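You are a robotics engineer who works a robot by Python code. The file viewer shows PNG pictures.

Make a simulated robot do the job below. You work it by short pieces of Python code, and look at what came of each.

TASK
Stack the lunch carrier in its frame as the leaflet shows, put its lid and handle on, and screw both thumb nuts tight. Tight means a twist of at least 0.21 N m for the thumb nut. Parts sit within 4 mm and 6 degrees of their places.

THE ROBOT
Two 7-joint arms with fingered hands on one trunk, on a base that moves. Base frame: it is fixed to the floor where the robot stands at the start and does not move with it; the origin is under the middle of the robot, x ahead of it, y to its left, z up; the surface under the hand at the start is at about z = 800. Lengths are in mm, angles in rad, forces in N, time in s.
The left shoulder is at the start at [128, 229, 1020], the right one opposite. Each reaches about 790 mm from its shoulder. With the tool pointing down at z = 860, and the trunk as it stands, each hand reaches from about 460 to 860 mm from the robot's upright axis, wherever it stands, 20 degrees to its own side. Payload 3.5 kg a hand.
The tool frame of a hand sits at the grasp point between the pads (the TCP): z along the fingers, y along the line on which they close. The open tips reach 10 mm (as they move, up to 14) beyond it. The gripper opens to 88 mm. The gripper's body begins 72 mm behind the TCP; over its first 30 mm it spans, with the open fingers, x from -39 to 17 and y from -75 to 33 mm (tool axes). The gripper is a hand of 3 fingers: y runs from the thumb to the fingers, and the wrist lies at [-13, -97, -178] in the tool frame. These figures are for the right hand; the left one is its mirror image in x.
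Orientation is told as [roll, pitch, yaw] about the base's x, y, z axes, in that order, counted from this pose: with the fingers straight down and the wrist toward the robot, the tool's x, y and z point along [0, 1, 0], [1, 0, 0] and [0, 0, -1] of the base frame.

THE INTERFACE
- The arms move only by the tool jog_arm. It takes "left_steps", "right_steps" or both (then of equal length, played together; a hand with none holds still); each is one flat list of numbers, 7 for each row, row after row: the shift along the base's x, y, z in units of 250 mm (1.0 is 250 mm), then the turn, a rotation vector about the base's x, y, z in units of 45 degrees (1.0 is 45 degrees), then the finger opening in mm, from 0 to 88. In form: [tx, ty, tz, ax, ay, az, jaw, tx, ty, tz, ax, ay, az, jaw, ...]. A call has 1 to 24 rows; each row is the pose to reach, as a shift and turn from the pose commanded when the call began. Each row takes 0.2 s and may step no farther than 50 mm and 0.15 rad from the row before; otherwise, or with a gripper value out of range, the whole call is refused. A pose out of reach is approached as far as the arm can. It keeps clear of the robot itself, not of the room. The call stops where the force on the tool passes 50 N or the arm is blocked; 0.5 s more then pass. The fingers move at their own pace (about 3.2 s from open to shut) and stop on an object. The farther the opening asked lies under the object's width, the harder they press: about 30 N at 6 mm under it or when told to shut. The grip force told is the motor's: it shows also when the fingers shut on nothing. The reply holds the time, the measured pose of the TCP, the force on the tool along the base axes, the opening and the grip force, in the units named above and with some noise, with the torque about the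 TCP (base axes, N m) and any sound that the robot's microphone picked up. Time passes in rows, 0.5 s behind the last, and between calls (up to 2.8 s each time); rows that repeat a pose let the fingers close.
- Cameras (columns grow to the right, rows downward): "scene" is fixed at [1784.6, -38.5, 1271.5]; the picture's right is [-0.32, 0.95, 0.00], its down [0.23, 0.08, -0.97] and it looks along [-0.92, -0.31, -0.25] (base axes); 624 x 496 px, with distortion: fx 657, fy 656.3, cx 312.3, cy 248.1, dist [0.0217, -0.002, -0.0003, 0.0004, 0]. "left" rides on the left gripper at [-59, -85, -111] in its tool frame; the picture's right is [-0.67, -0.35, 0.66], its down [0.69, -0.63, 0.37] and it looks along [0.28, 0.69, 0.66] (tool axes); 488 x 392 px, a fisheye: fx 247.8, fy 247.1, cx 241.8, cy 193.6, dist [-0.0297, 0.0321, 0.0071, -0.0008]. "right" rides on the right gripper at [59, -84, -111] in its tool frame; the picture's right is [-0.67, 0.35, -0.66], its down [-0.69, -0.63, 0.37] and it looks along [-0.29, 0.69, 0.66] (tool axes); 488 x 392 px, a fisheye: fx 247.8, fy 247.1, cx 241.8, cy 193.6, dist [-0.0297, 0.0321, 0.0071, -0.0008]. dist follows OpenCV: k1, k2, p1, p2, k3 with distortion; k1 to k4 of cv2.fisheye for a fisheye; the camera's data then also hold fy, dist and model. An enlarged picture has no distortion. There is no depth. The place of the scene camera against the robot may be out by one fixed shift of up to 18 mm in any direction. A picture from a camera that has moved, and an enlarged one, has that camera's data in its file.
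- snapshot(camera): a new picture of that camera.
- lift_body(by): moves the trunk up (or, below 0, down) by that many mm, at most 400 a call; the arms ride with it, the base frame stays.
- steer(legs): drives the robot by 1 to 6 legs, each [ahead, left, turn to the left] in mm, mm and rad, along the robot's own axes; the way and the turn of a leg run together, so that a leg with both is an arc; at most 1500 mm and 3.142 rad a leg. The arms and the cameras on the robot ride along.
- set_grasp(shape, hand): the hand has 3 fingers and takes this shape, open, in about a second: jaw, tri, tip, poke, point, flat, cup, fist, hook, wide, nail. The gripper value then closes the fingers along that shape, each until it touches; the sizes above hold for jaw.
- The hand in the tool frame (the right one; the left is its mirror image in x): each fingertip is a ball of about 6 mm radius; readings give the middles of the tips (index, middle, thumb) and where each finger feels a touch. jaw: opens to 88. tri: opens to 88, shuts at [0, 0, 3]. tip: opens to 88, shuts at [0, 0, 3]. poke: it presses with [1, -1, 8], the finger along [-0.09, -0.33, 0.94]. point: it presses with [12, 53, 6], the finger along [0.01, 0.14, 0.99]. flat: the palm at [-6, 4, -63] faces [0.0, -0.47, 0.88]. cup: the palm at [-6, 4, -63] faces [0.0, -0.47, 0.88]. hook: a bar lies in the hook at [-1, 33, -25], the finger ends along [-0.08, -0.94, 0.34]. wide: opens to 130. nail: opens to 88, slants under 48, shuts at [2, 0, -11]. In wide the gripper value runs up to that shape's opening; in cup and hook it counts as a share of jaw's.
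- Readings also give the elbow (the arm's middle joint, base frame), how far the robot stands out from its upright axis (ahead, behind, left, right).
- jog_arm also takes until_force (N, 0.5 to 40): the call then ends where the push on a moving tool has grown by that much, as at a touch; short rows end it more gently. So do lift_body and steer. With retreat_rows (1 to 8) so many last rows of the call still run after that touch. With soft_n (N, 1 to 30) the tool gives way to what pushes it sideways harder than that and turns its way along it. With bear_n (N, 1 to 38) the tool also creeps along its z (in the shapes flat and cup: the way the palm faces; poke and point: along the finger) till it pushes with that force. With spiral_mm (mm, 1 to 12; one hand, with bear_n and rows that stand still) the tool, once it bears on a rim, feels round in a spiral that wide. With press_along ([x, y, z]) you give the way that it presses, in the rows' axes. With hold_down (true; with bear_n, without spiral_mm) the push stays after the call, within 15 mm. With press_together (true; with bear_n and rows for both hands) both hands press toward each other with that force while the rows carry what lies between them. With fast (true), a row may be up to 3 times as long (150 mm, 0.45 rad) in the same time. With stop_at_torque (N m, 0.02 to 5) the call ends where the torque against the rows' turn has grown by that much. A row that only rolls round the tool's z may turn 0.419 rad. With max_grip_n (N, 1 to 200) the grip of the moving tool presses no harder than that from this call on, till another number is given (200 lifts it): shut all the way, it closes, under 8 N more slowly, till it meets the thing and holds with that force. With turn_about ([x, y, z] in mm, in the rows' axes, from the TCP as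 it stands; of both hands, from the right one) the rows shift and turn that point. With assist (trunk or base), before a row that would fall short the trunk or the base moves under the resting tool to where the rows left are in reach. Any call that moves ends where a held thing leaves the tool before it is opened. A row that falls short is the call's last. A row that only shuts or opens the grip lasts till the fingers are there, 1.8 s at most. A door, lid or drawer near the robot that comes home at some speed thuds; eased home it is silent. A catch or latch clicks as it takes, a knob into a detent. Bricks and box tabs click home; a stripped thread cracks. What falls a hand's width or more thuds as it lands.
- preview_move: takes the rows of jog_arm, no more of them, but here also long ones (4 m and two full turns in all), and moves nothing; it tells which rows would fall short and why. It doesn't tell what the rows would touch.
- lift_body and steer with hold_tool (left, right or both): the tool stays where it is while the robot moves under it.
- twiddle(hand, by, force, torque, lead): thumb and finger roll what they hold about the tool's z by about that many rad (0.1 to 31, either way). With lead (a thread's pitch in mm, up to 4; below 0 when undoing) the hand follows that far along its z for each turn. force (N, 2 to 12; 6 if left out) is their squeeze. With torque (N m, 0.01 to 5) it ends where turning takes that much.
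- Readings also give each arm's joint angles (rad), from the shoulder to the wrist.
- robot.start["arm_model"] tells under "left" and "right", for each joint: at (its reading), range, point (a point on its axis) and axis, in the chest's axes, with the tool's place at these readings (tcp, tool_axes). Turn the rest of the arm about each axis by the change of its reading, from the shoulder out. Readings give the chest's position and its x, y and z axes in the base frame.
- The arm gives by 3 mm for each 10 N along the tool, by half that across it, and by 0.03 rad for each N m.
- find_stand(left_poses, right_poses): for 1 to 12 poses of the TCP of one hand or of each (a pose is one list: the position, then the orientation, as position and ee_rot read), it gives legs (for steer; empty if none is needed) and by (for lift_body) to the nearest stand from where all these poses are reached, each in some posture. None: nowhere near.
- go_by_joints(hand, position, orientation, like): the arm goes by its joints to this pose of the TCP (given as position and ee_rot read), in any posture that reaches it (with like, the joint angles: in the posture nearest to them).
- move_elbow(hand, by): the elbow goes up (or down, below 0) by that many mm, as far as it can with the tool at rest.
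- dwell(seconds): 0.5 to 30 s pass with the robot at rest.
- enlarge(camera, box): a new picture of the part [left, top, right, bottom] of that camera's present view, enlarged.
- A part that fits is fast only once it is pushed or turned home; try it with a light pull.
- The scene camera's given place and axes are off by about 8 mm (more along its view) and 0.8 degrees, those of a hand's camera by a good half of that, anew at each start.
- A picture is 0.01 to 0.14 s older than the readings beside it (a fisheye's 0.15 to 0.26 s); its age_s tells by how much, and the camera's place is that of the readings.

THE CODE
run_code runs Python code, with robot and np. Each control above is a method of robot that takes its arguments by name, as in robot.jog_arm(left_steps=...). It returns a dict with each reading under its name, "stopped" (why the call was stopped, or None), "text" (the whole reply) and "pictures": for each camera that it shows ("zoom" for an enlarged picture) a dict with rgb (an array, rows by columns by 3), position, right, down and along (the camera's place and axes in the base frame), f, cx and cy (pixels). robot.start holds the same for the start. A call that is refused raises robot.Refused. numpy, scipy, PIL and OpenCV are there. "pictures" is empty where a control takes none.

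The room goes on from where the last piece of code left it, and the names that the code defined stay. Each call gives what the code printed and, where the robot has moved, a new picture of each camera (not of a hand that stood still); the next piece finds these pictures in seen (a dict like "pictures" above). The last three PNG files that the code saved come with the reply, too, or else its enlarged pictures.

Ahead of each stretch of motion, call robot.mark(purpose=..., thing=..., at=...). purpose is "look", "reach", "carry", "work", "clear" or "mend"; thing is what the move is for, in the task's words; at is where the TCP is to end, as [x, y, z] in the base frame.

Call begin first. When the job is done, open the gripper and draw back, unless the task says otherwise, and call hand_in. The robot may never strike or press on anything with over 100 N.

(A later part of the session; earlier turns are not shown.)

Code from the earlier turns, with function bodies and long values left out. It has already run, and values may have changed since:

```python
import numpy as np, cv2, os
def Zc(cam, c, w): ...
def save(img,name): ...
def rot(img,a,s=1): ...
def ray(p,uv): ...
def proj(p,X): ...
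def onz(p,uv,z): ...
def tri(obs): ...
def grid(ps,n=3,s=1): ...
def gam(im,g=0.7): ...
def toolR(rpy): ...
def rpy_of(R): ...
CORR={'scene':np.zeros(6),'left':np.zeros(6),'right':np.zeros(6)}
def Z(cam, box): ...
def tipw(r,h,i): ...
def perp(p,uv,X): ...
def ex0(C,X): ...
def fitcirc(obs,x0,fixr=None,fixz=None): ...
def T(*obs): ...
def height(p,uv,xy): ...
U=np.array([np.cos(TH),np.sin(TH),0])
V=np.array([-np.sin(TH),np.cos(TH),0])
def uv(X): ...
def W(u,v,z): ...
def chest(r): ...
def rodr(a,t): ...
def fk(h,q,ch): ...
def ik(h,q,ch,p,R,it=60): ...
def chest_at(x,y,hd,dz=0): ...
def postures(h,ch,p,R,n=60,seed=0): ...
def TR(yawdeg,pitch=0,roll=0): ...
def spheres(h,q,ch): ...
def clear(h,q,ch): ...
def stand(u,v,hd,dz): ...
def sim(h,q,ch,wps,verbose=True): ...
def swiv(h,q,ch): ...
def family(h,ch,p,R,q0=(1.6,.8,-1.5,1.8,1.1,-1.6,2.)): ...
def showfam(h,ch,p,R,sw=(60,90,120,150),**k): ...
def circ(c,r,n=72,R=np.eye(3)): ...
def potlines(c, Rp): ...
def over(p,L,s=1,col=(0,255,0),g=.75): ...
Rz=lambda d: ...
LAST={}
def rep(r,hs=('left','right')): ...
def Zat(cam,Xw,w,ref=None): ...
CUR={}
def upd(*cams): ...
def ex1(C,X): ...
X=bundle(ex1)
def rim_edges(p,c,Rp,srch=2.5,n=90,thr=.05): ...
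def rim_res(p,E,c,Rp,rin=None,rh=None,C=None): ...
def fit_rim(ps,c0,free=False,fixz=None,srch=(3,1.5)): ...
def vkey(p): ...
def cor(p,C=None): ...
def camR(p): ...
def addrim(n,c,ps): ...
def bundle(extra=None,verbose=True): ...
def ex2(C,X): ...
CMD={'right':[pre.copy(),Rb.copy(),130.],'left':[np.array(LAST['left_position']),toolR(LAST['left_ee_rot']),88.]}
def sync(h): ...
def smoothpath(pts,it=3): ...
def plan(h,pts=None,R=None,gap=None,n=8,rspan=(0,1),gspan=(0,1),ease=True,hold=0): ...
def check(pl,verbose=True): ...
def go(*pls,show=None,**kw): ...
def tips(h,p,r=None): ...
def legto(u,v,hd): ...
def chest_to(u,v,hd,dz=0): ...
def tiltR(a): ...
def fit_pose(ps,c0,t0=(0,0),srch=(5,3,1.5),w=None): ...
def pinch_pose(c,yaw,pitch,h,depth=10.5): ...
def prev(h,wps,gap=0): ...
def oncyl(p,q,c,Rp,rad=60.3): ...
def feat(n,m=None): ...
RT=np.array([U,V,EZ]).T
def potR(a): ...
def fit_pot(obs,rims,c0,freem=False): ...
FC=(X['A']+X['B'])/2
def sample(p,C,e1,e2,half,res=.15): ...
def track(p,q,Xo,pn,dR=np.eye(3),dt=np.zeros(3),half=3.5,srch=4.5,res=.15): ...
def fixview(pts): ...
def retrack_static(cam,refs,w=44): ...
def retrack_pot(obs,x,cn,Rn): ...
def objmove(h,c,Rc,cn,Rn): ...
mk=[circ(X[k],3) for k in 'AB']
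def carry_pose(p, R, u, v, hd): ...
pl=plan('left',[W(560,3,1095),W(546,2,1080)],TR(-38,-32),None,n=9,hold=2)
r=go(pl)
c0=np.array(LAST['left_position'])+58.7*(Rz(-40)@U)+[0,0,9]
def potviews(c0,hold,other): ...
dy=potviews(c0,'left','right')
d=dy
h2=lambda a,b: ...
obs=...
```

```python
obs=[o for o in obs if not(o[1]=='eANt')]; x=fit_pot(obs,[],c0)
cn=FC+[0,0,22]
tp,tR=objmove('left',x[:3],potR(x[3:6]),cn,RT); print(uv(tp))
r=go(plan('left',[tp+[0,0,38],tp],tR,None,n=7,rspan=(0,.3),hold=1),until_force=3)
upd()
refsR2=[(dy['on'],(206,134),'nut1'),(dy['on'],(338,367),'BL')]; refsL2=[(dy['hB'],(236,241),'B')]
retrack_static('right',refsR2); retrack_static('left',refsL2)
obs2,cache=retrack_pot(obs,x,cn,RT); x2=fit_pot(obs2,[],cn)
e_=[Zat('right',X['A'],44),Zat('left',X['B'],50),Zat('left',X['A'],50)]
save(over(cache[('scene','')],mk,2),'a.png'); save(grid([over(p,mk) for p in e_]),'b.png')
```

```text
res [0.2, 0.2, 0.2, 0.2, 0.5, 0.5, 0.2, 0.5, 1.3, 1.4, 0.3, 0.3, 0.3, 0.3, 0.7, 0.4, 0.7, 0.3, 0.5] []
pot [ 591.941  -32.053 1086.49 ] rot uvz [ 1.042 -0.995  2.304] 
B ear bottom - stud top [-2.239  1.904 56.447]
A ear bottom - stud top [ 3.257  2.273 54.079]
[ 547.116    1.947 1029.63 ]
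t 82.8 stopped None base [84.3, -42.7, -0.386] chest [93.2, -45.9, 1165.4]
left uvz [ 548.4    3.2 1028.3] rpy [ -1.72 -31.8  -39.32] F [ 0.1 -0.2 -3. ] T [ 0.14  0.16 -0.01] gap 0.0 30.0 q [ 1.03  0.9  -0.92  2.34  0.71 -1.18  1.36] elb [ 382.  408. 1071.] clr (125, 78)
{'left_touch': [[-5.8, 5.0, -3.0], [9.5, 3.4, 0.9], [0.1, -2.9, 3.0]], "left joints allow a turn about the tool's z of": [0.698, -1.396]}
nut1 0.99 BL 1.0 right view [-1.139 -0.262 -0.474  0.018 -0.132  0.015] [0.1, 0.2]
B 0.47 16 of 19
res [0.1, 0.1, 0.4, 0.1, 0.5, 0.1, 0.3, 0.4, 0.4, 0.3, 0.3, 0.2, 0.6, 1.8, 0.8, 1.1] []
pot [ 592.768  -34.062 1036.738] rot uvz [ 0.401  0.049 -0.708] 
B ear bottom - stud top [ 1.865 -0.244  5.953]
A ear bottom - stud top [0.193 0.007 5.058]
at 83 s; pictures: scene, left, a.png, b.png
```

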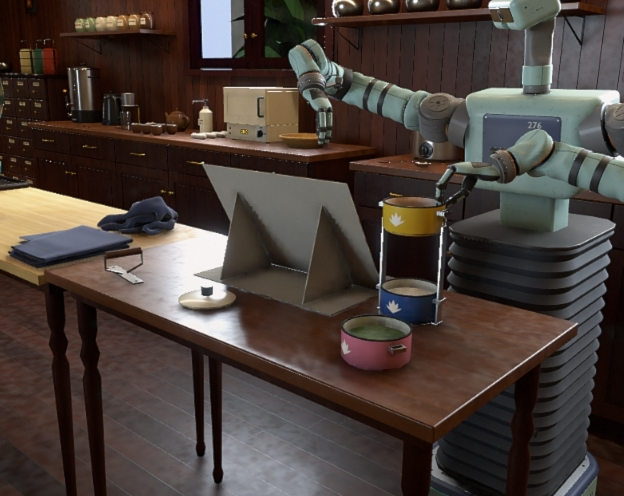

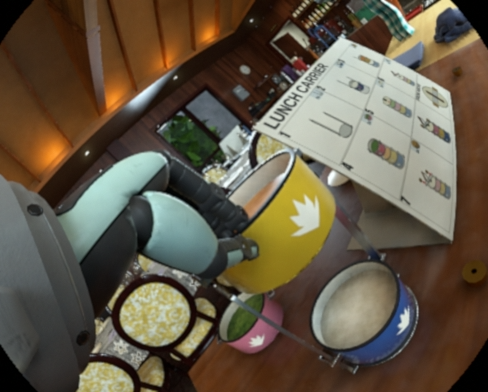

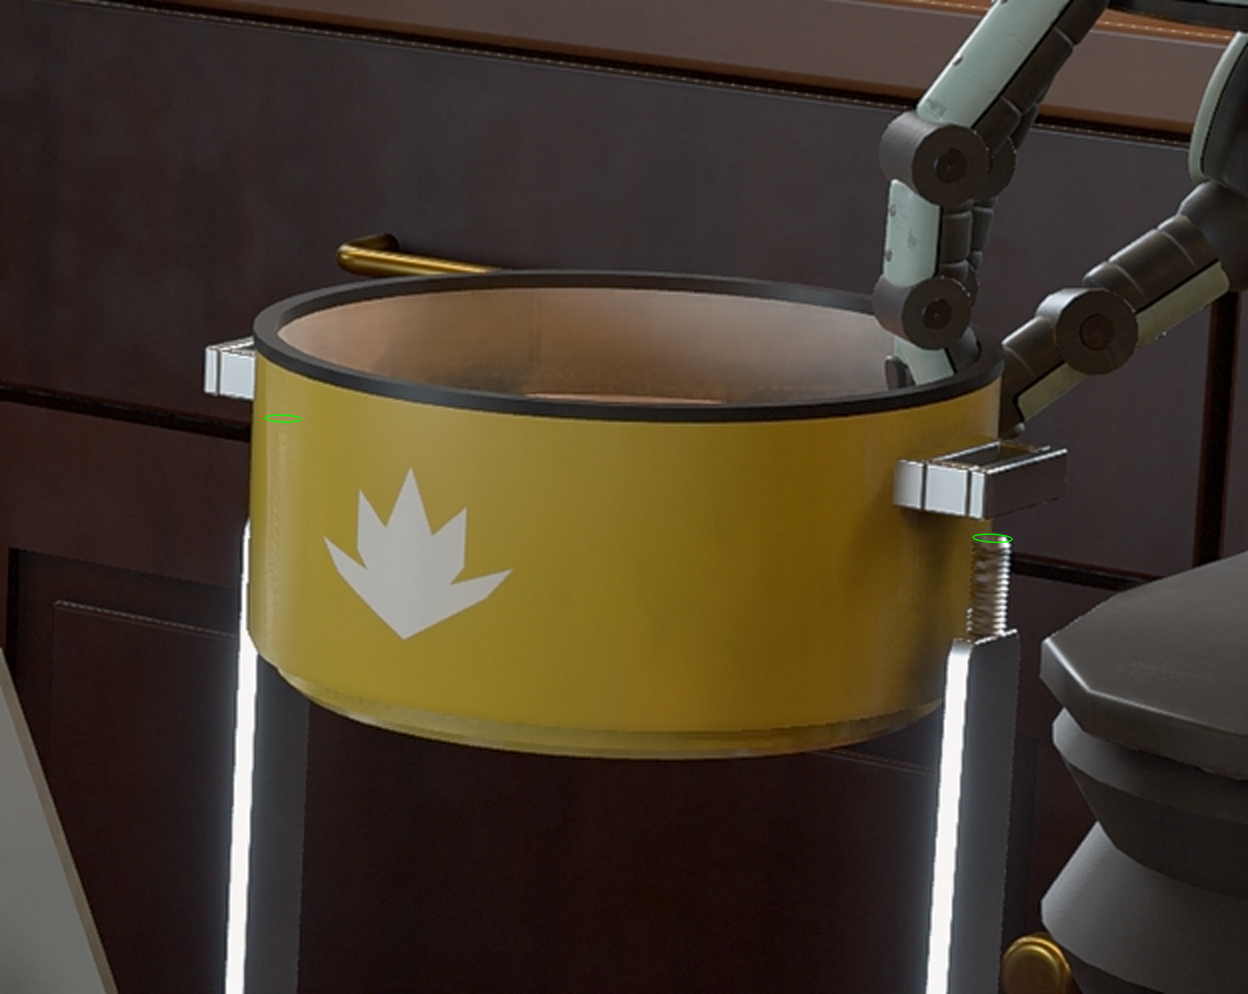

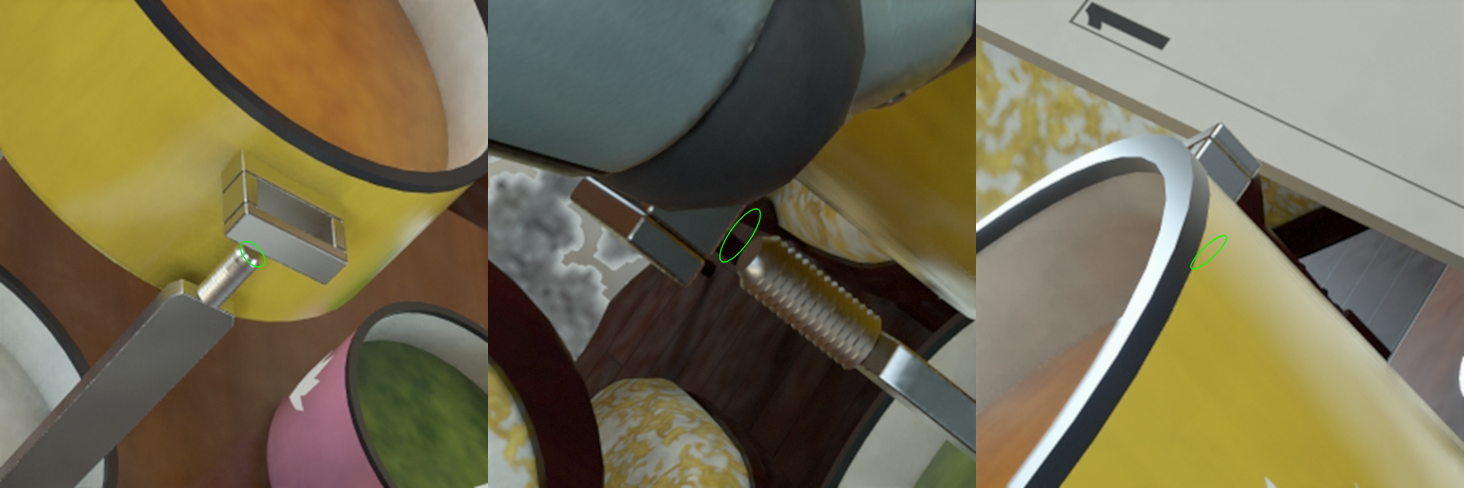

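```python
tp,tR=objmove('left',x2[:3],potR([.2,0,-.6]),x2[:3]-.8*U+.15*V-[0,0,33],RT)
r=go(plan('left',[tp+[0,0,29],tp],tR,None,n=9,rspan=(0,.2),ease=False),until_force=2.5)
assert r['stopped'] is None
r=go(plan('left',CMD['left'][0]-[0,0,92],None,None,n=19,ease=False),until_force=4)
upd(); c0=np.r_[FC[:2],916]
s19=Zat('scene',c0-[0,0,35],104); r19=Zat('right',c0-[0,0,30],90)
save(grid([over(s19,potlines(c0,RT@Rz(90))[:2],1.4),over(r19,potlines(c0,RT@Rz(90))[:2],1.4)],2),'a.png')
```

```text
t 85.0 stopped None base [84.3, -42.7, -0.386] chest [93.1, -45.9, 1165.4]
left uvz [545.2   3.7 996.7] rpy [ -1.6  -31.86 -38.8 ] F [ 0.3 -0.6 -4. ] T [0.15 0.15 0.02] gap 0.0 29.9 q [ 0.94  0.87 -0.95  2.32  0.58 -1.14  1.35] elb [ 372.  408. 1048.] clr (120, 53)
{'left_touch': [[-6.2, 4.6, -2.6], [10.3, 3.0, 0.4], [-0.4, -3.1, 2.9]], "left joints allow a turn about the tool's z of": [3.316, -1.396]}
t 89.6 stopped stopped in row 19 (left hand): the force on the tool changed by as much as was asked; the commanded pose now lies on the row's line, as far along as the tool got base [84.3, -42.7, -0.386] chest [93.3, -45.6, 1165.5]
left uvz [547.    2.9 907.1] rpy [ -1.6  -31.86 -38.8 ] F [ 0.4 -0.2 -1. ] T [0.15 0.13 0.  ] gap 0.0 29.7 q [ 0.75  0.8  -1.03  2.18  0.26 -0.93  1.28] elb [336. 403. 992.] clr (109, 36)
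{'left_touch': [[-5.9, 4.4, -1.8], [8.8, 2.8, 1.4], [0.1, -2.5, 3.2]], "left joints allow a turn about the tool's z of": [3.316, -1.396], 'stopped in row 19 (left hand)': "the force on the tool changed by as much as was asked; the commanded pose now lies on the row's line, as far along as the tool got"}
at 90 s; pictures: scene, left, a.png
```

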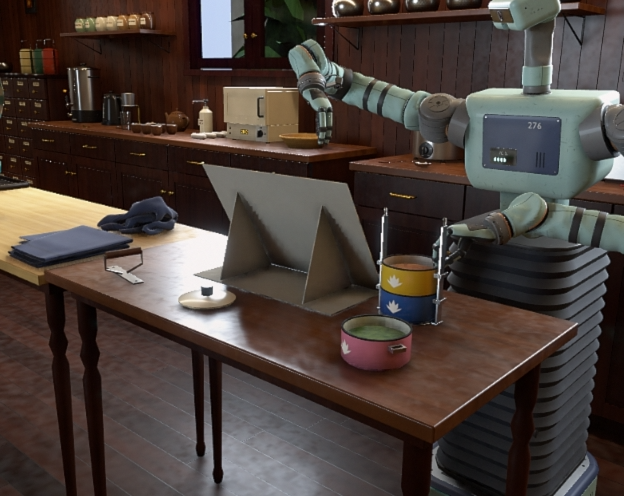

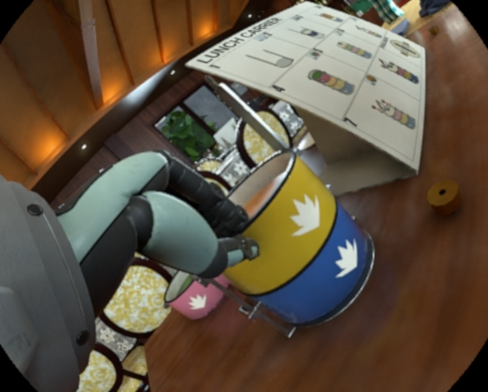

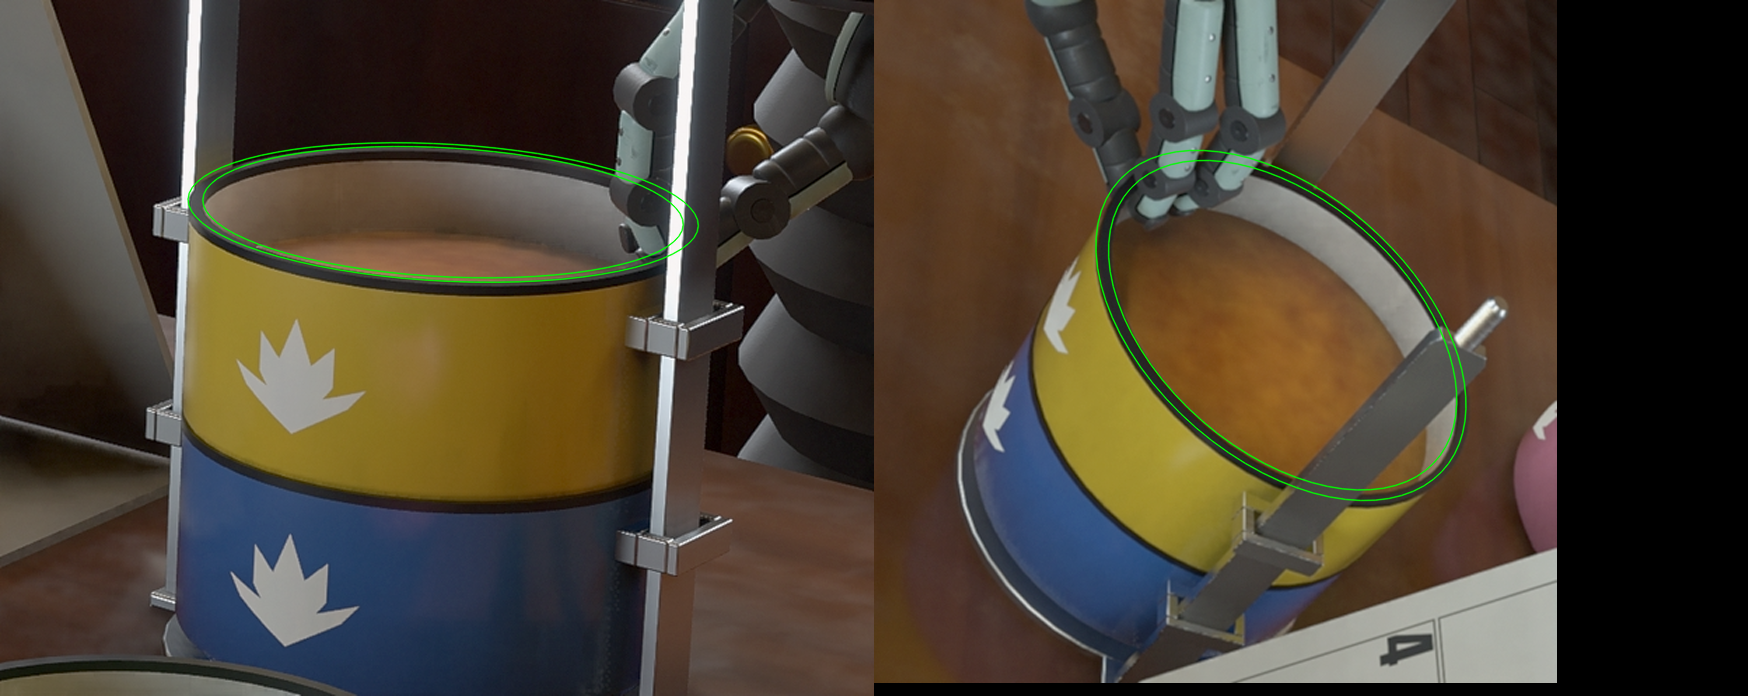

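```python
gp,gpR=pinch_pose(X['pink']+.2*U-.2*V,-45,-31,'left',11); print(uv(gp))
CMD['left'][2]=20
pl=plan('left',[W(543,7,965),W(530,90,975),W(610,145,965),gp+[0,0,75],gp+[0,0,36]],gpR,20,n=14,hold=1); check(pl)
CMD['left'][2]=0
robot.mark(purpose='clear',thing='yellow pot',at=W(543,7,965).tolist())
r=go(plan('left',None,None,20,n=1)); assert r['left_finger_gap']>12
robot.mark(purpose='reach',thing='pink pot',at=gp.tolist())
r=go(pl)
upd(); l20=Zat('left',X['pink'],170); s20=Z('scene',[325,245,485,385])
c1=fit_rim([l20],X['pink'],srch=(5,3,1.5))
L=potlines(X['pink'],Rz(42.7))
save(grid([over(l20,L+tips('left',l20),1.4),over(s20,L+tips('left',s20),1.4)],2),'a.png')
```

```text
[765.991  81.403 850.479]
left step 37.3 0.009 clear [106   8] err 0.000 [ 1.37  0.77 -1.61  1.16  0.73  0.16  0.77] | every row is in reach
t 91.0 stopped None base [84.3, -42.7, -0.386] chest [93.1, -45.5, 1165.6]
left uvz [545.5   1.6 905.6] rpy [ -1.66 -32.14 -38.86] F [-0.4 -1.   0. ] T [ 0.   -0.03 -0.02] gap 19.6 0.2 q [ 0.74  0.79 -1.03  2.18  0.25 -0.93  1.29] elb [335. 403. 994.] clr (108, 37)
{'left_mean force': [0.22, 0.17, 0.28], 'right_mean force': [-0.02, 0.08, -0.29], "left joints allow a turn about the tool's z of": [3.316, -1.396]}
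t 94.2 stopped None base [84.3, -42.7, -0.386] chest [93.2, -46.5, 1164.3]
left uvz [763.8  82.9 884.9] rpy [ -0.34 -30.94 -44.65] F [ 0.7  0.5 -0.2] T [-0.02  0.04  0.  ] gap 20.7 0.1 q [ 1.35  0.79 -1.58  1.19  0.7   0.14  0.78] elb [ 429.  359. 1116.] clr (258, 89)
{"left joints allow a turn about the tool's z of": [0.873, -2.793]}
[ 756.989 -268.53   858.241   56.72     1.5  ] [802.248  39.218 858.241] [58] [0.53]
at 94 s; pictures: scene, left, a.png
```

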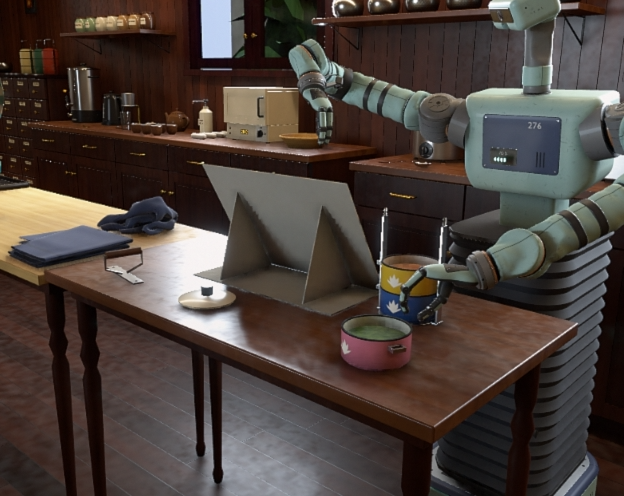

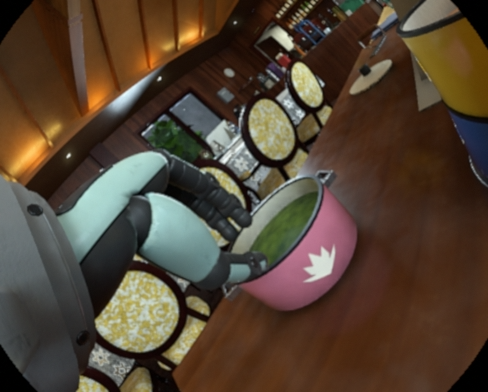

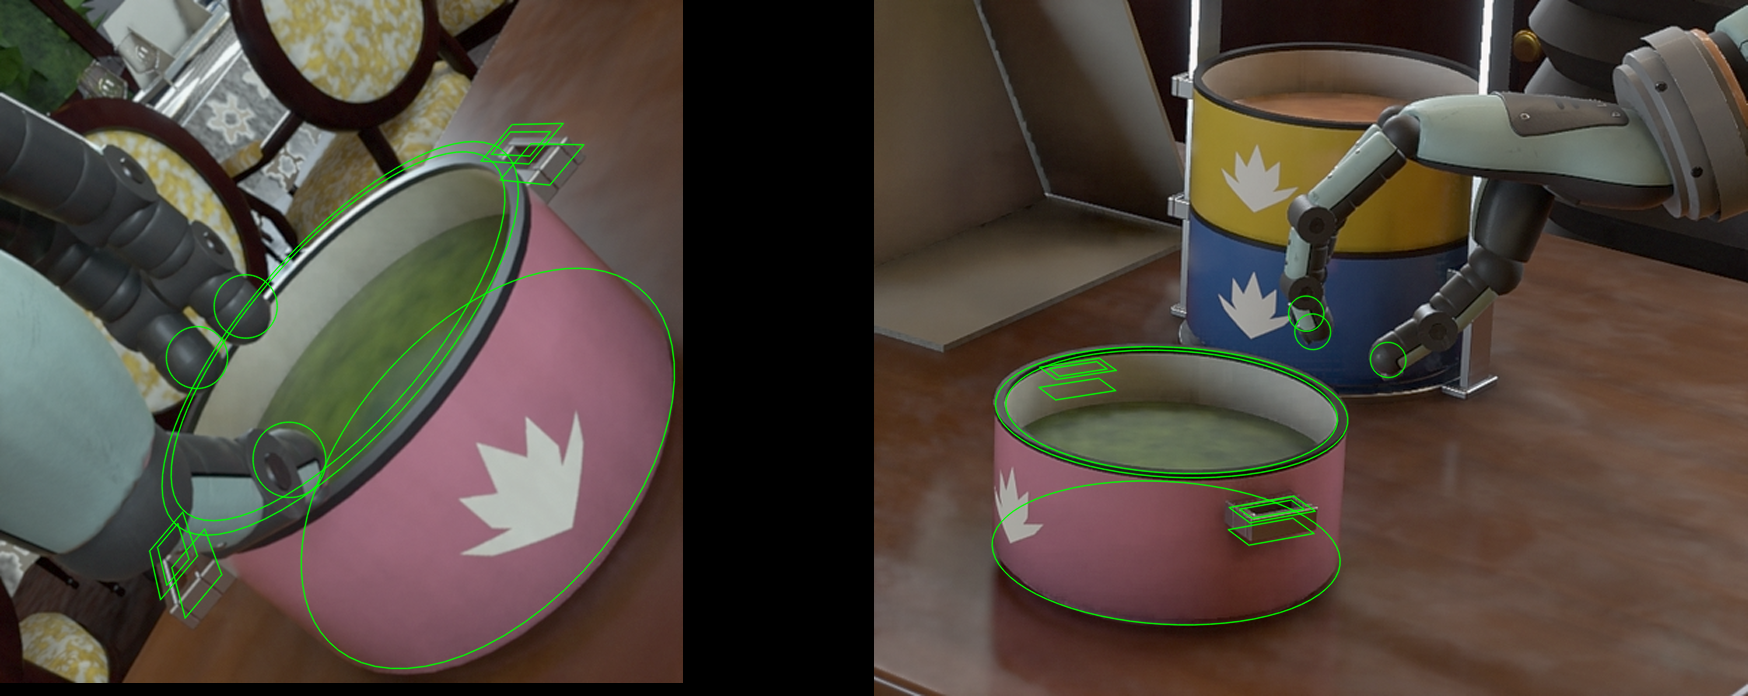

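```python
off=np.array(LAST['left_position'])-CMD['left'][0]; CMD['left'][0]+=off*.5
r=go(plan('left',gp,gpR,20,n=4),until_force=6); assert r['stopped'] is None
r=go(plan('left',None,None,0,n=1,hold=1)); print(r['left_fingertips'])
assert r['left_grasp_force']>20 and all(t is not None for t in r['left_touch'])
robot.mark(purpose='carry',thing='pink pot into the frame',at=W(537,-14,960).tolist())
r=go(plan('left',CMD['left'][0]+[0,0,30],None,None,n=5)); print(r['left_fingertips'])
upd(); c0=X['pink']+[0,0,30]; s21=Zat('scene',c0-[0,0,10],104)
L=potlines(c0,Rz(42.7))
save(over(s21,L,1.4),'a.png')
pl=plan('left',[W(755,80,1100),W(560,-5,1105),W(536,-14,1082)],TR(-20,-32,-1.5),None,n=17,rspan=(.3,1),hold=3); check(pl)
```

```text
t 96.1 stopped None base [84.3, -42.7, -0.386] chest [93.2, -46.7, 1164.3]
left uvz [764.5  82.9 848.6] rpy [ -0.34 -30.94 -44.53] F [-0.5 -0.2  0.6] T [-0.02 -0.01  0.04] gap 20.7 0.1 q [ 1.29  0.71 -1.57  1.08  0.67  0.2   0.74] elb [ 428.  339. 1089.] clr (267, 88)
{"left joints allow a turn about the tool's z of": [0.698, -2.618]}
t 98.4 stopped None base [84.3, -42.7, -0.386] chest [93.5, -46.7, 1164.3]
left uvz [764.7  83.  848.3] rpy [ -0.34 -30.77 -44.53] F [ 0.5  0.6 -0.7] T [ 0.07  0.09 -0.01] gap 1.0 20.9 q [ 1.29  0.71 -1.57  1.08  0.67  0.19  0.74] elb [ 431.  340. 1092.] clr (266, 87)
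{'left_mean force': [0.04, -0.34, 0.06], 'left_touch': [[-4.0, 4.8, -1.4], [4.4, 2.8, 2.5], [-0.4, -2.7, 2.9]], 'right_mean force': [-0.03, 0.0, -0.05], "left joints allow a turn about the tool's z of": [0.698, -2.618]}
[[-4.1, 4.7, 2.9], [4.9, 5.3, 4.0], [0.2, -6.8, 2.5]]
t 99.9 stopped None base [84.3, -42.7, -0.386] chest [93.2, -46.7, 1164.8]
left uvz [765.9  80.  880.1] rpy [ -0.29 -31.   -44.88] F [-0.6  0.1 -3.6] T [0.14 0.16 0.01] gap 0.1 30.4 q [ 1.35  0.77 -1.58  1.17  0.69  0.15  0.78] elb [ 432.  352. 1118.] clr (257, 86)
{'left_touch': [[-6.8, 4.9, -2.8], [11.1, 2.7, 2.2], [-1.3, -2.2, 2.9]], "left joints allow a turn about the tool's z of": [0.873, -2.793]}
[[-5.3, 5.6, 3.4], [9.6, 5.6, 4.1], [0.3, -5.3, 0.6]]
left step 32.1 0.046 clear [139  63] err 0.000 [ 1.67  0.84 -1.35  2.39  0.97 -1.8   2.26] | every row is in reach
at 100 s; pictures: scene, left, a.png
```

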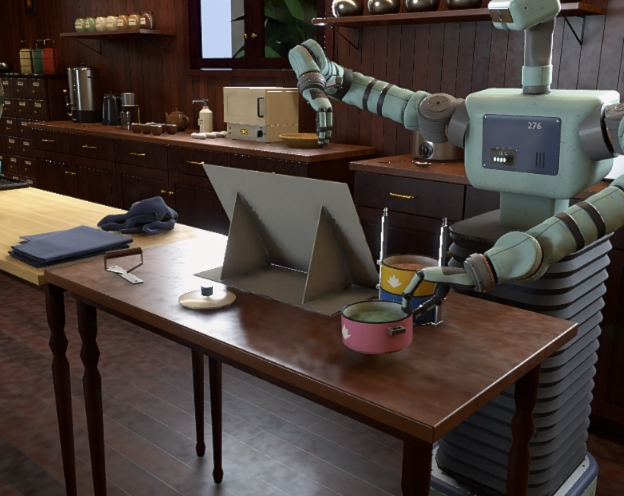

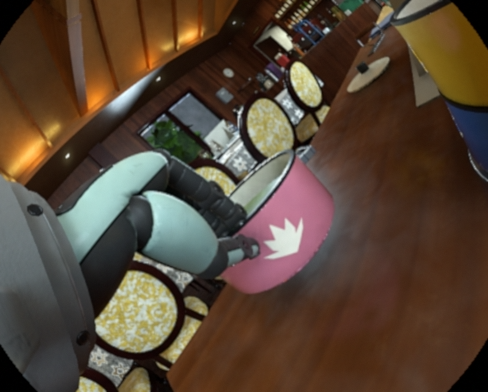

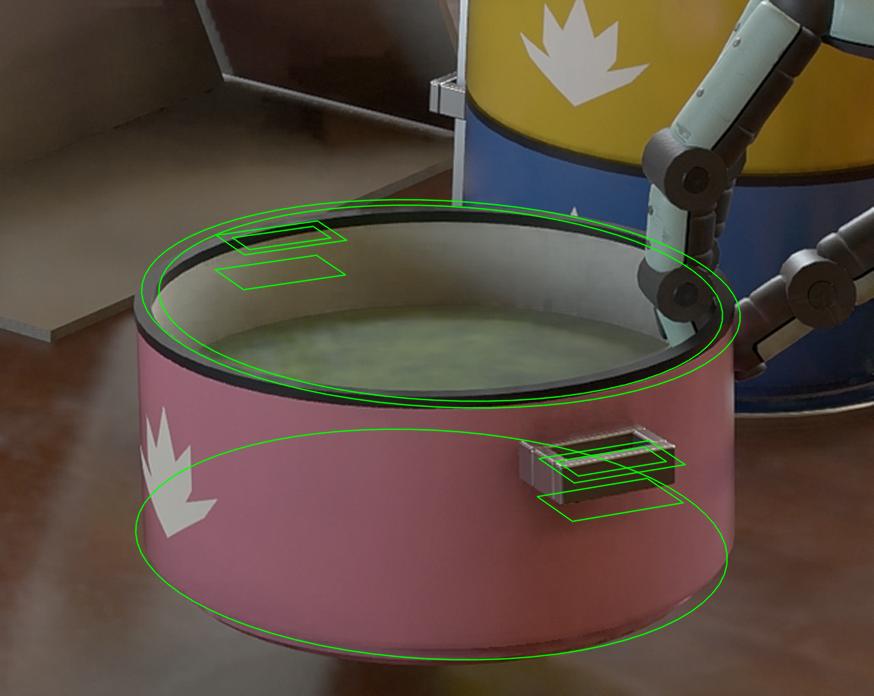

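```python
r=go(pl); upd()
c0=np.array(LAST['left_position'])+58.7*(Rz(-20)@U)+[0,0,9]
dp=potviews(c0,'left','right')
```

```text
t 104.6 stopped None base [84.3, -42.7, -0.386] chest [92.6, -46.2, 1164.6]
left uvz [ 535.8  -13.5 1080.9] rpy [ -2.12 -32.03 -19.78] F [-0.3  0.1 -4.2] T [0.09 0.19 0.02] gap 0.2 29.8 q [ 1.7   0.85 -1.38  2.4   0.97 -1.78  2.29] elb [ 440.  342. 1226.] clr (142, 122)
{'left_mean force': [-0.11, 0.04, -3.58], 'left_touch': [[-6.3, 5.1, -2.7], [10.3, 2.7, 2.4], [1.9, -4.0, 3.2]], 'right_mean force': [0.1, -0.12, 0.04], "left joints allow a turn about the tool's z of": [3.491, -0.349]}
at 105 s; pictures: scene, left, a.png, b.png
```

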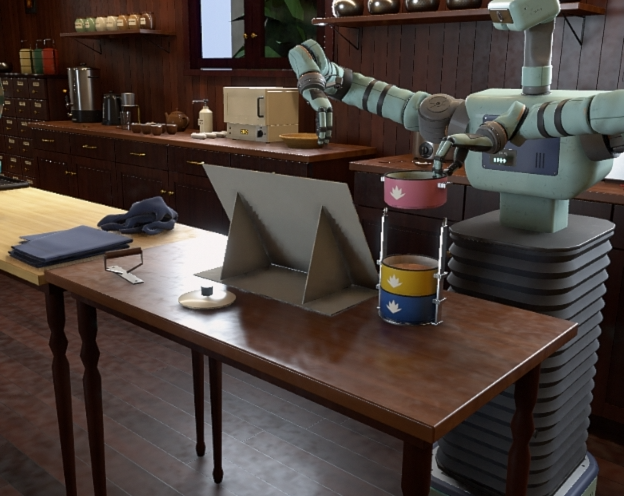

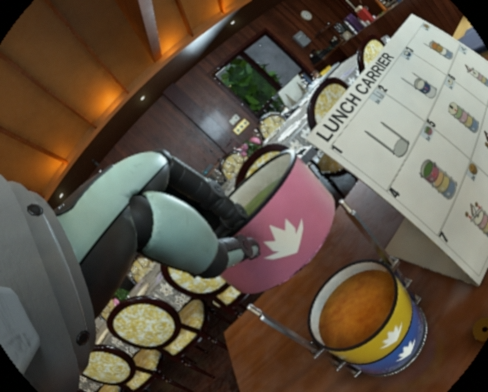

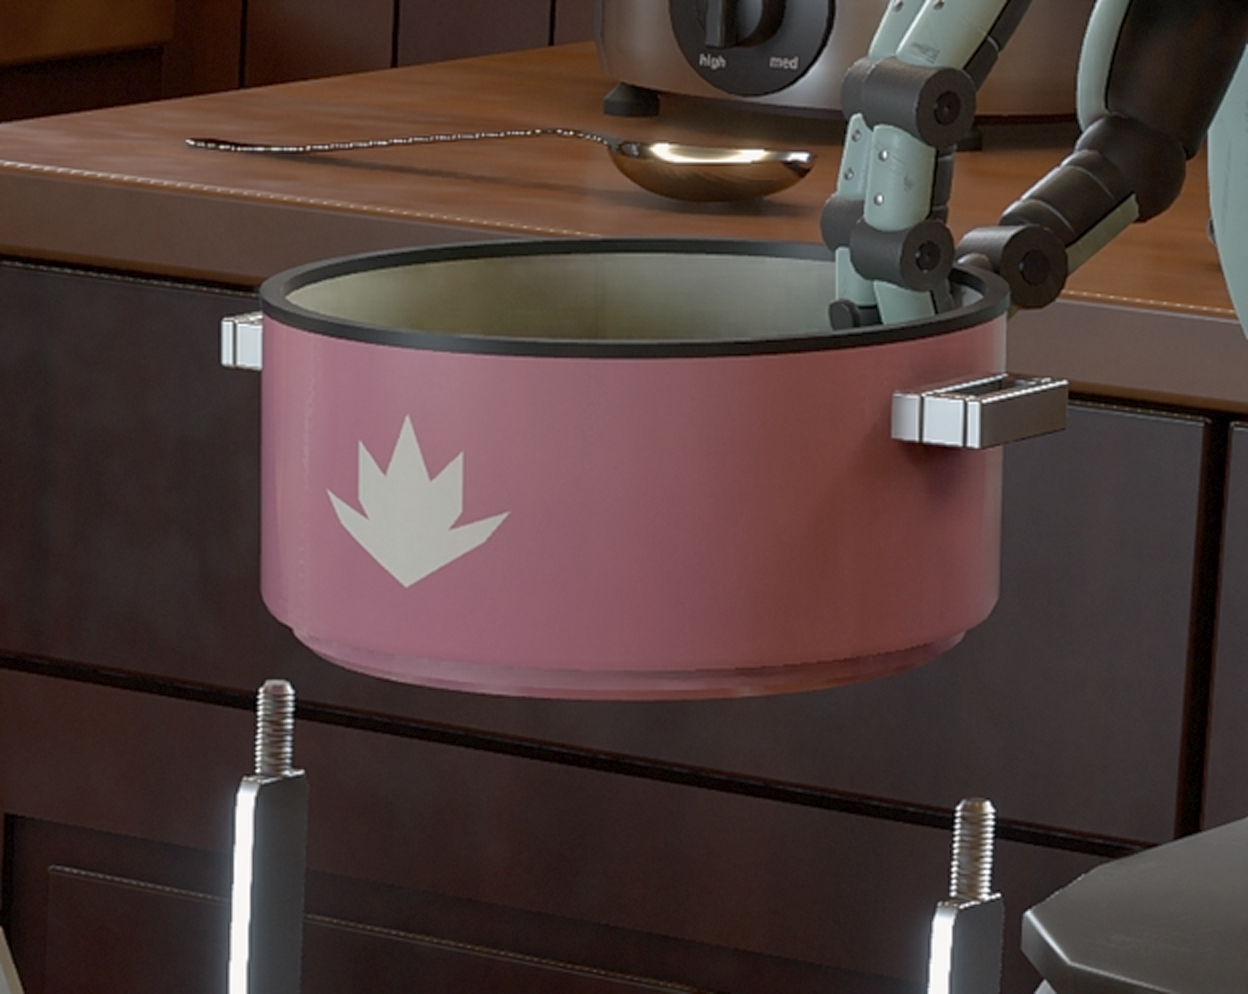

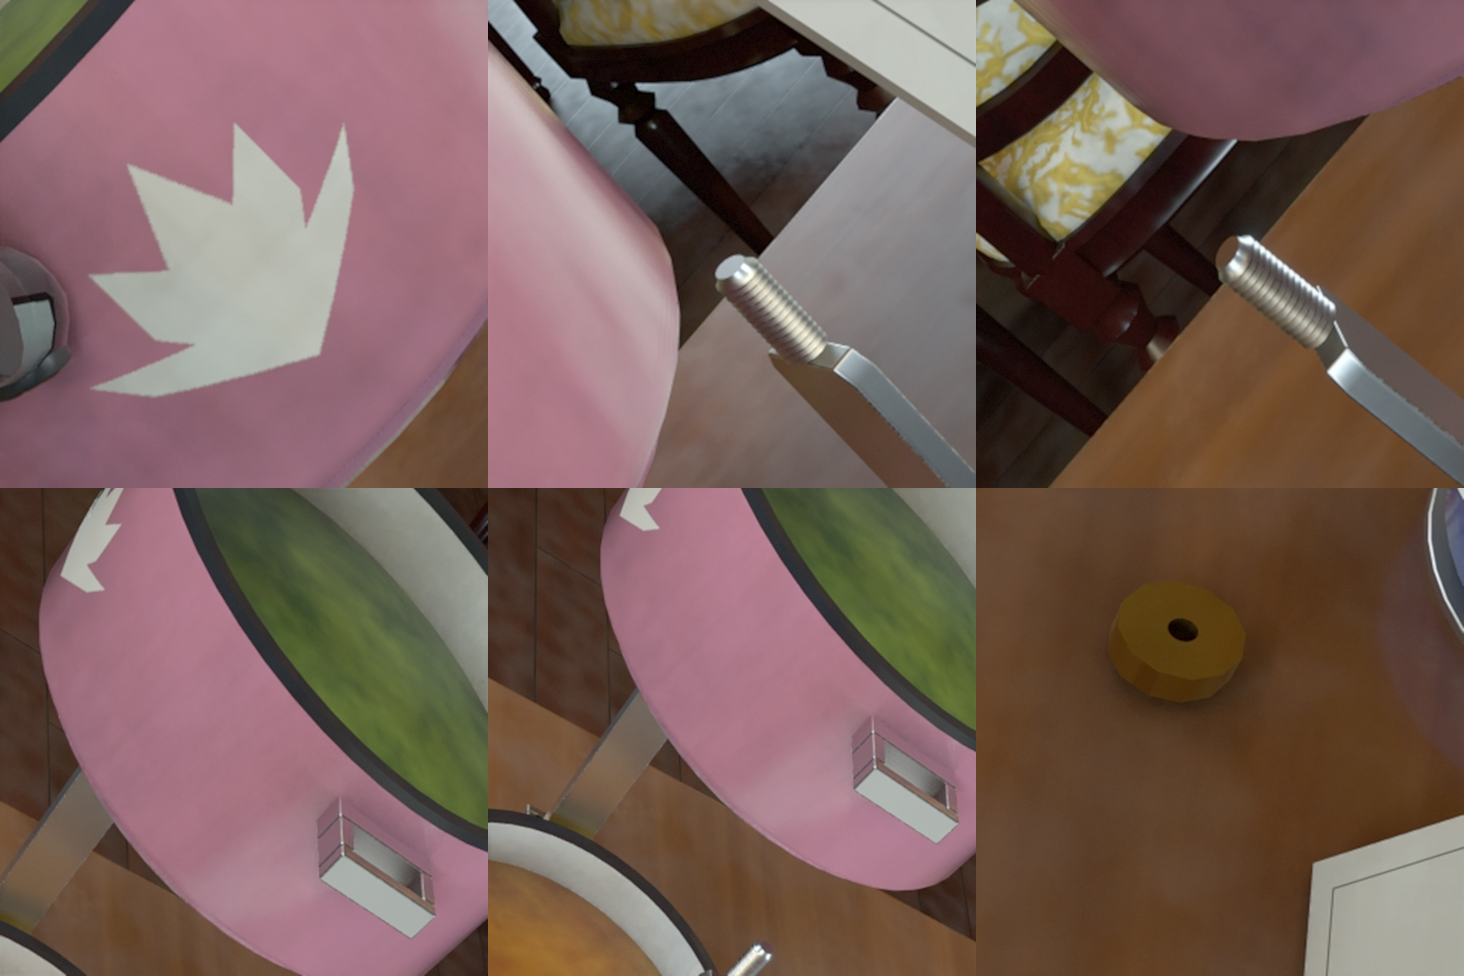

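```python
d=dp
for p,q,n in [(d['s'],h2(276,682),'A'),(d['s'],h2(975,801),'B'),(d['hB'],(251,251),'B'),(d['hA'],(242,266),'A'),(d['os'],(279,459),'A'),(d['on'],(207,142),'nut1'),(d['on'],(338,375),'BL')]: print(p['cam'],n,uv(perp(cor(p),q,X[n])))
fixview([(d['os'],(279,459),X['A']),(d['on'],(207,142),X['nut1']),(d['on'],(338,375),X['BL'])])
fixview([(d['hB'],(251,251),X['B']),(d['hA'],(242,266),X['A'])])
obs=[(d['s'],n,h2(*q)) for n,q in [('mFt',(408,413)),('mFb',(407,587)),('mFA',(326,489)),('mFB',(510,512)),('eBFt',(981,401)),('eBNt',(1069,381)),('eBFb',(981,449)),('eBNb',(1068,429)),('eAFt',(222,319)),('eAFb',(222,365))]]
obs+=[(d['em'],'mNt',(127,163)),(d['em'],'mNb',(320,353)),(d['em'],'mNA',(343,121)),(d['em'],'mNB',(88,388)),(d['oe'],'eANt',(342,365)),(d['oe'],'eAFt',(436,426)),(d['oe'],'eANb',(319,390)),(d['oe'],'eAFb',(413,450)),(d['oe'],'mNb',(61,87)),(d['oe'],'mNA',(105,102))]
x=fit_pot(obs,[],c0)
```

```text
scene A [ 0.2   -0.129 -0.459]
scene B [-0.036  0.195 -0.309]
left B [ 1.418 -0.658  2.061]
left A [ 0.816 -1.328  2.229]
right A [-1.884  0.312 -1.076]
right nut1 [-2.423  0.225 -0.18 ]
right BL [-2.446  0.343 -0.361]
right view [-1.444 -0.235 -0.102  0.025 -0.122  0.045] [0.1, 0.1, 0.1]
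left view [-1.125 -2.367 -0.127  0.031 -0.019  0.011] [0.2, 0.1]
res [0.0, 0.1, 0.3, 0.0, 0.3, 0.2, 0.3, 0.1, 1.1, 1.2, 0.3, 0.2, 0.2, 0.2, 0.4, 0.6, 0.2, 0.6, 0.3, 0.3] []
pot [ 591.369  -35.1   1089.259] rot uvz [ 1.204  1.773 -2.436] 
B ear bottom - stud top [ 2.026 -1.099 59.394]
A ear bottom - stud top [-3.789 -0.709 56.683]
at 105 s; pictures: none, as the robot has not moved
```

```python
cn=FC+[0,0,22]
tp,tR=objmove('left',x[:3],potR(x[3:6]),cn,RT); print(uv(tp))
r=go(plan('left',[tp+[0,0,38],tp],tR,None,n=7,rspan=(0,.3),hold=1),until_force=3)
upd(); CORR[vkey(CUR['left'])]=CORR[vkey(dp['em'])].copy()
refsL2=[(dp['hB'],(251,251),'B')]
retrack_static('right',refsR2)
obs2,cache=retrack_pot(obs,x,cn,RT); x2=fit_pot(obs2,[],cn)
e_=[Zat('right',X['A'],44),Zat('left',X['B'],50),Zat('left',X['A'],50)]
save(over(cache[('scene','')],mk,2),'a.png'); save(grid([over(p,mk) for p in e_]),'b.png')
```

```text
[ 535.786  -15.295 1026.568]
t 107.3 stopped None base [84.3, -42.7, -0.386] chest [92.4, -45.1, 1166.8]
left uvz [ 535.2  -16.  1024.8] rpy [ -2.46 -34.15 -16.86] F [ 0.2 -0.2 -3.6] T [0.07 0.2  0.  ] gap 0.4 30.0 q [ 1.56  0.75 -1.49  2.38  0.77 -1.91  2.41] elb [ 448.  328. 1174.] clr (129, 77)
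{'left_touch': [[-6.3, 5.3, -2.1], [8.1, 3.2, 2.2], [-0.2, -3.0, 2.8]], "left joints allow a turn about the tool's z of": [3.665, -0.524]}
nut1 0.99 BL 1.0 right view [-1.026 -0.538 -0.521  0.036 -0.132  0.022] [0.1, 0.1]
17 of 20
res [0.2, 0.2, 0.2, 0.2, 0.2, 1.0, 0.1, 2.0, 2.1, 0.4, 0.3, 0.1, 0.3, 0.9, 0.6, 0.6, 0.3] []
pot [ 591.05   -34.303 1036.678] rot uvz [-0.787  0.889  0.762] 
B ear bottom - stud top [-1.857 -0.851  4.495]
A ear bottom - stud top [-0.026 -0.589  6.404]
at 107 s; pictures: scene, left, a.png, b.png
```

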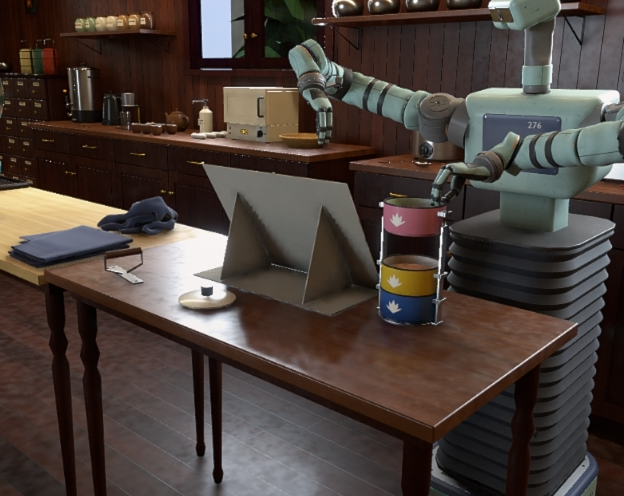

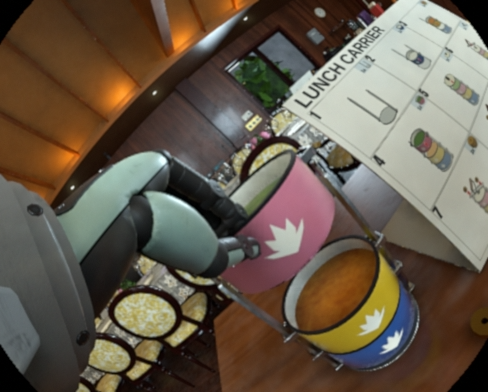

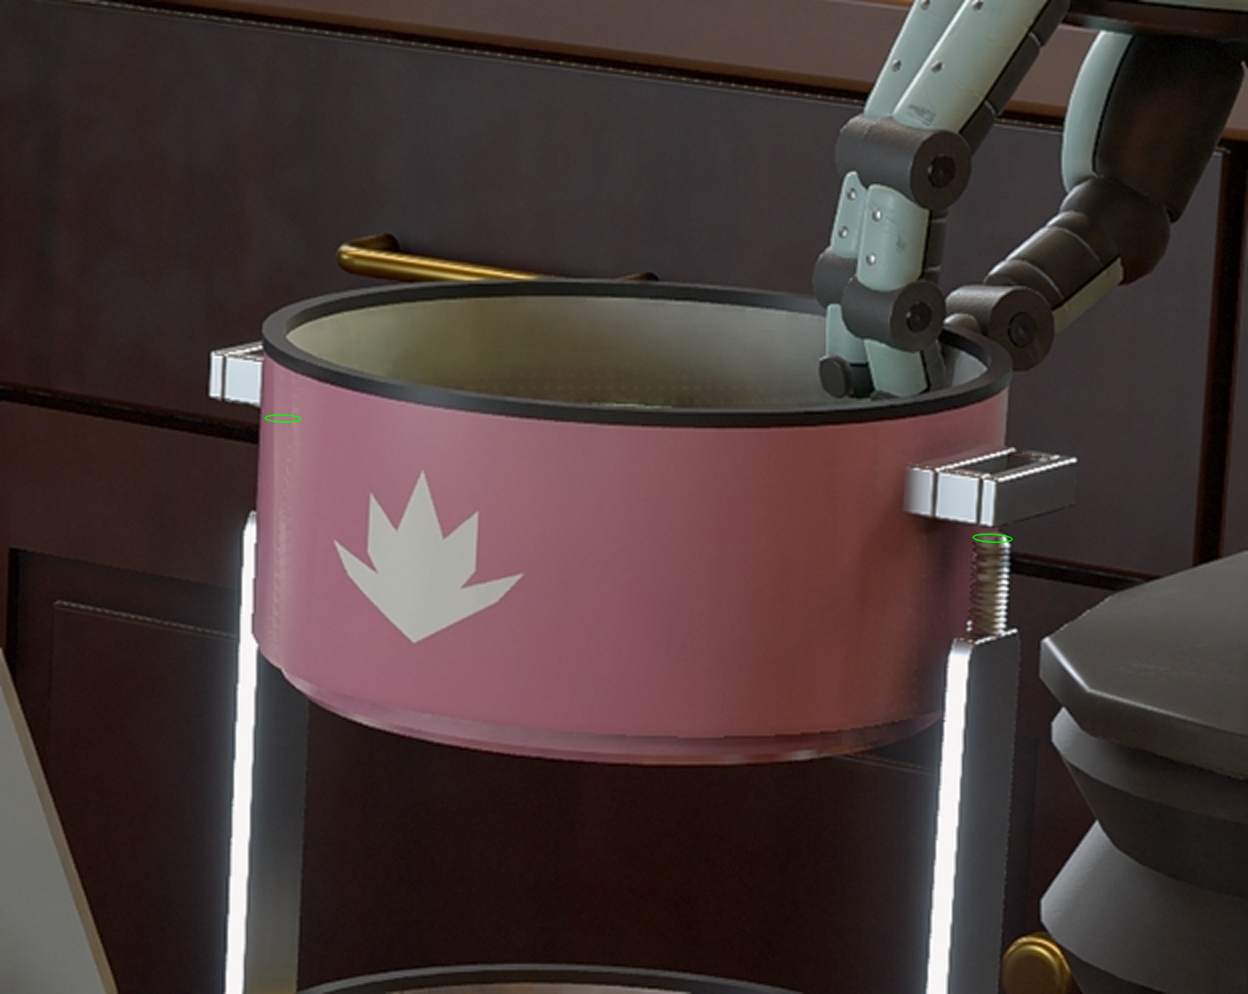

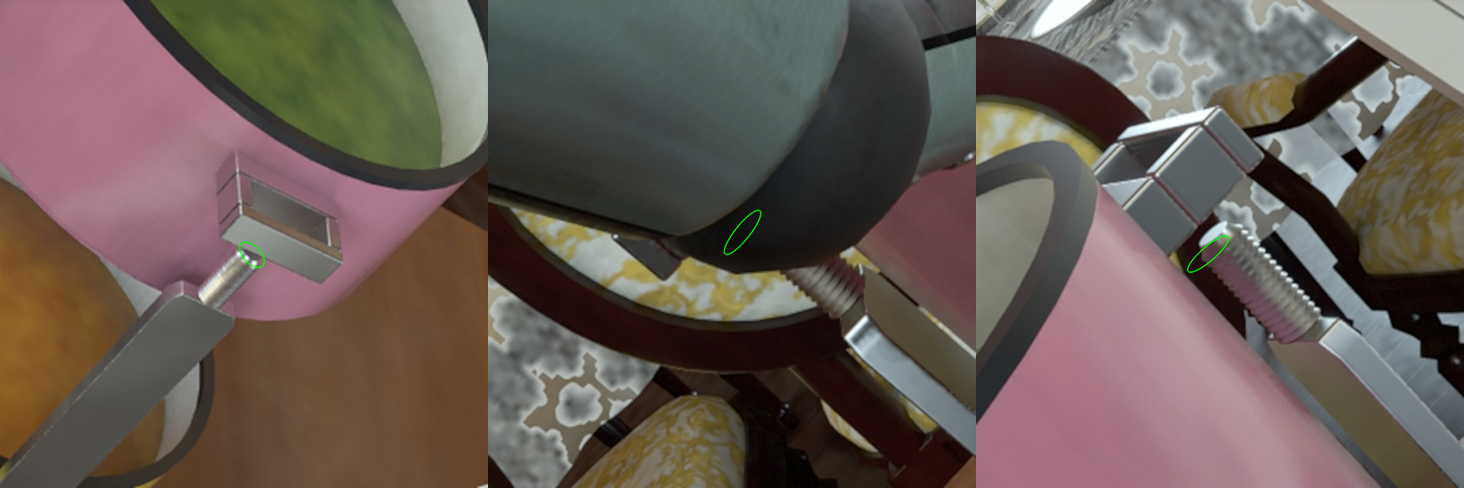

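```python
CORR[vkey(CUR['left'])]=np.zeros(6); fixview([(e_[2],(240,234),X['A'])])
x2=fit_pot(obs2+[(e_[2],'eANt',(243,106)),(e_[2],'eANb',(288,156))],[],cn)
dl=uv(FC-(x2[:3]+potR(x2[3:6])@[0,0,-14])); print(dl); assert np.abs(dl[:2]).max()<2 and np.abs(x2[3:6]).max()<1.5
tp,tR=objmove('left',x2[:3],potR(x2[3:6]*.6),x2[:3]+.7*(dl[0]*U+dl[1]*V)-[0,0,33],RT)
r=go(plan('left',[tp+[0,0,29],tp],tR,None,n=9,rspan=(0,.2),ease=False),until_force=2.5)
assert r['stopped'] is None
r=go(plan('left',CMD['left'][0]-[0,0,40],None,None,n=9,ease=False),until_force=4)
upd(); c0=np.r_[FC[:2],968]
s22=Zat('scene',c0-[0,0,35],104); r22=Zat('right',c0-[0,0,30],110)
save(grid([over(s22,potlines(c0,RT@Rz(90))[:2],1.4),over(r22,potlines(c0,RT@Rz(90))[:2],1.4)],2),'a.png')
```

```text
left view [-1.862 -0.162  0.18   0.005 -0.029 -0.005] [0.1]
res [0.1, 0.2, 0.2, 0.1, 0.5, 0.3, 0.4, 0.8, 0.9, 0.3, 0.1, 0.1, 0.1, 0.5, 0.3, 0.5, 0.2, 0.2, 0.3] []
pot [ 591.98   -33.013 1036.178] rot uvz [-0.381  0.015  0.221] 
B ear bottom - stud top [-0.015  0.574  4.466]
A ear bottom - stud top [0.517 0.815 5.427]
[-0.252 -0.716 -8.197]
t 109.5 stopped None base [84.3, -42.7, -0.386] chest [92.5, -46.9, 1165.0]
left uvz [535.1 -14.9 993.4] rpy [ -2.58 -34.21 -17.09] F [ 0.3  0.4 -2.6] T [ 0.05  0.22 -0.06] gap 0.0 29.8 q [ 1.5   0.72 -1.56  2.35  0.66 -1.89  2.43] elb [ 449.  326. 1153.] clr (120, 57)
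{'left_touch': [[-6.3, 3.8, -1.6], [9.8, 1.3, 3.2], [-0.6, -4.5, 3.1]], "left joints allow a turn about the tool's z of": [3.84, -1.222]}
t 112.1 stopped stopped in row 9 (left hand): the force on the tool changed by as much as was asked; the commanded pose now lies on the row's line, as far along as the tool got base [84.3, -42.7, -0.386] chest [93.0, -46.5, 1164.2]
left uvz [534.3 -15.3 956.8] rpy [ -2.12 -33.98 -17.32] F [ 1.1 -0.4 -2. ] T [ 0.07  0.22 -0.03] gap 0.0 29.9 q [ 1.45  0.69 -1.63  2.3   0.55 -1.88  2.45] elb [ 448.  320. 1130.] clr (114, 48)
{'left_touch': [[-6.7, 3.6, -1.5], [10.5, 1.7, 2.3], [0.8, -4.0, 3.3]], "left joints allow a turn about the tool's z of": [3.84, -1.222], 'stopped in row 9 (left hand)': "the force on the tool changed by as much as was asked; the commanded pose now lies on the row's line, as far along as the tool got"}
at 112 s; pictures: scene, left, a.png
```

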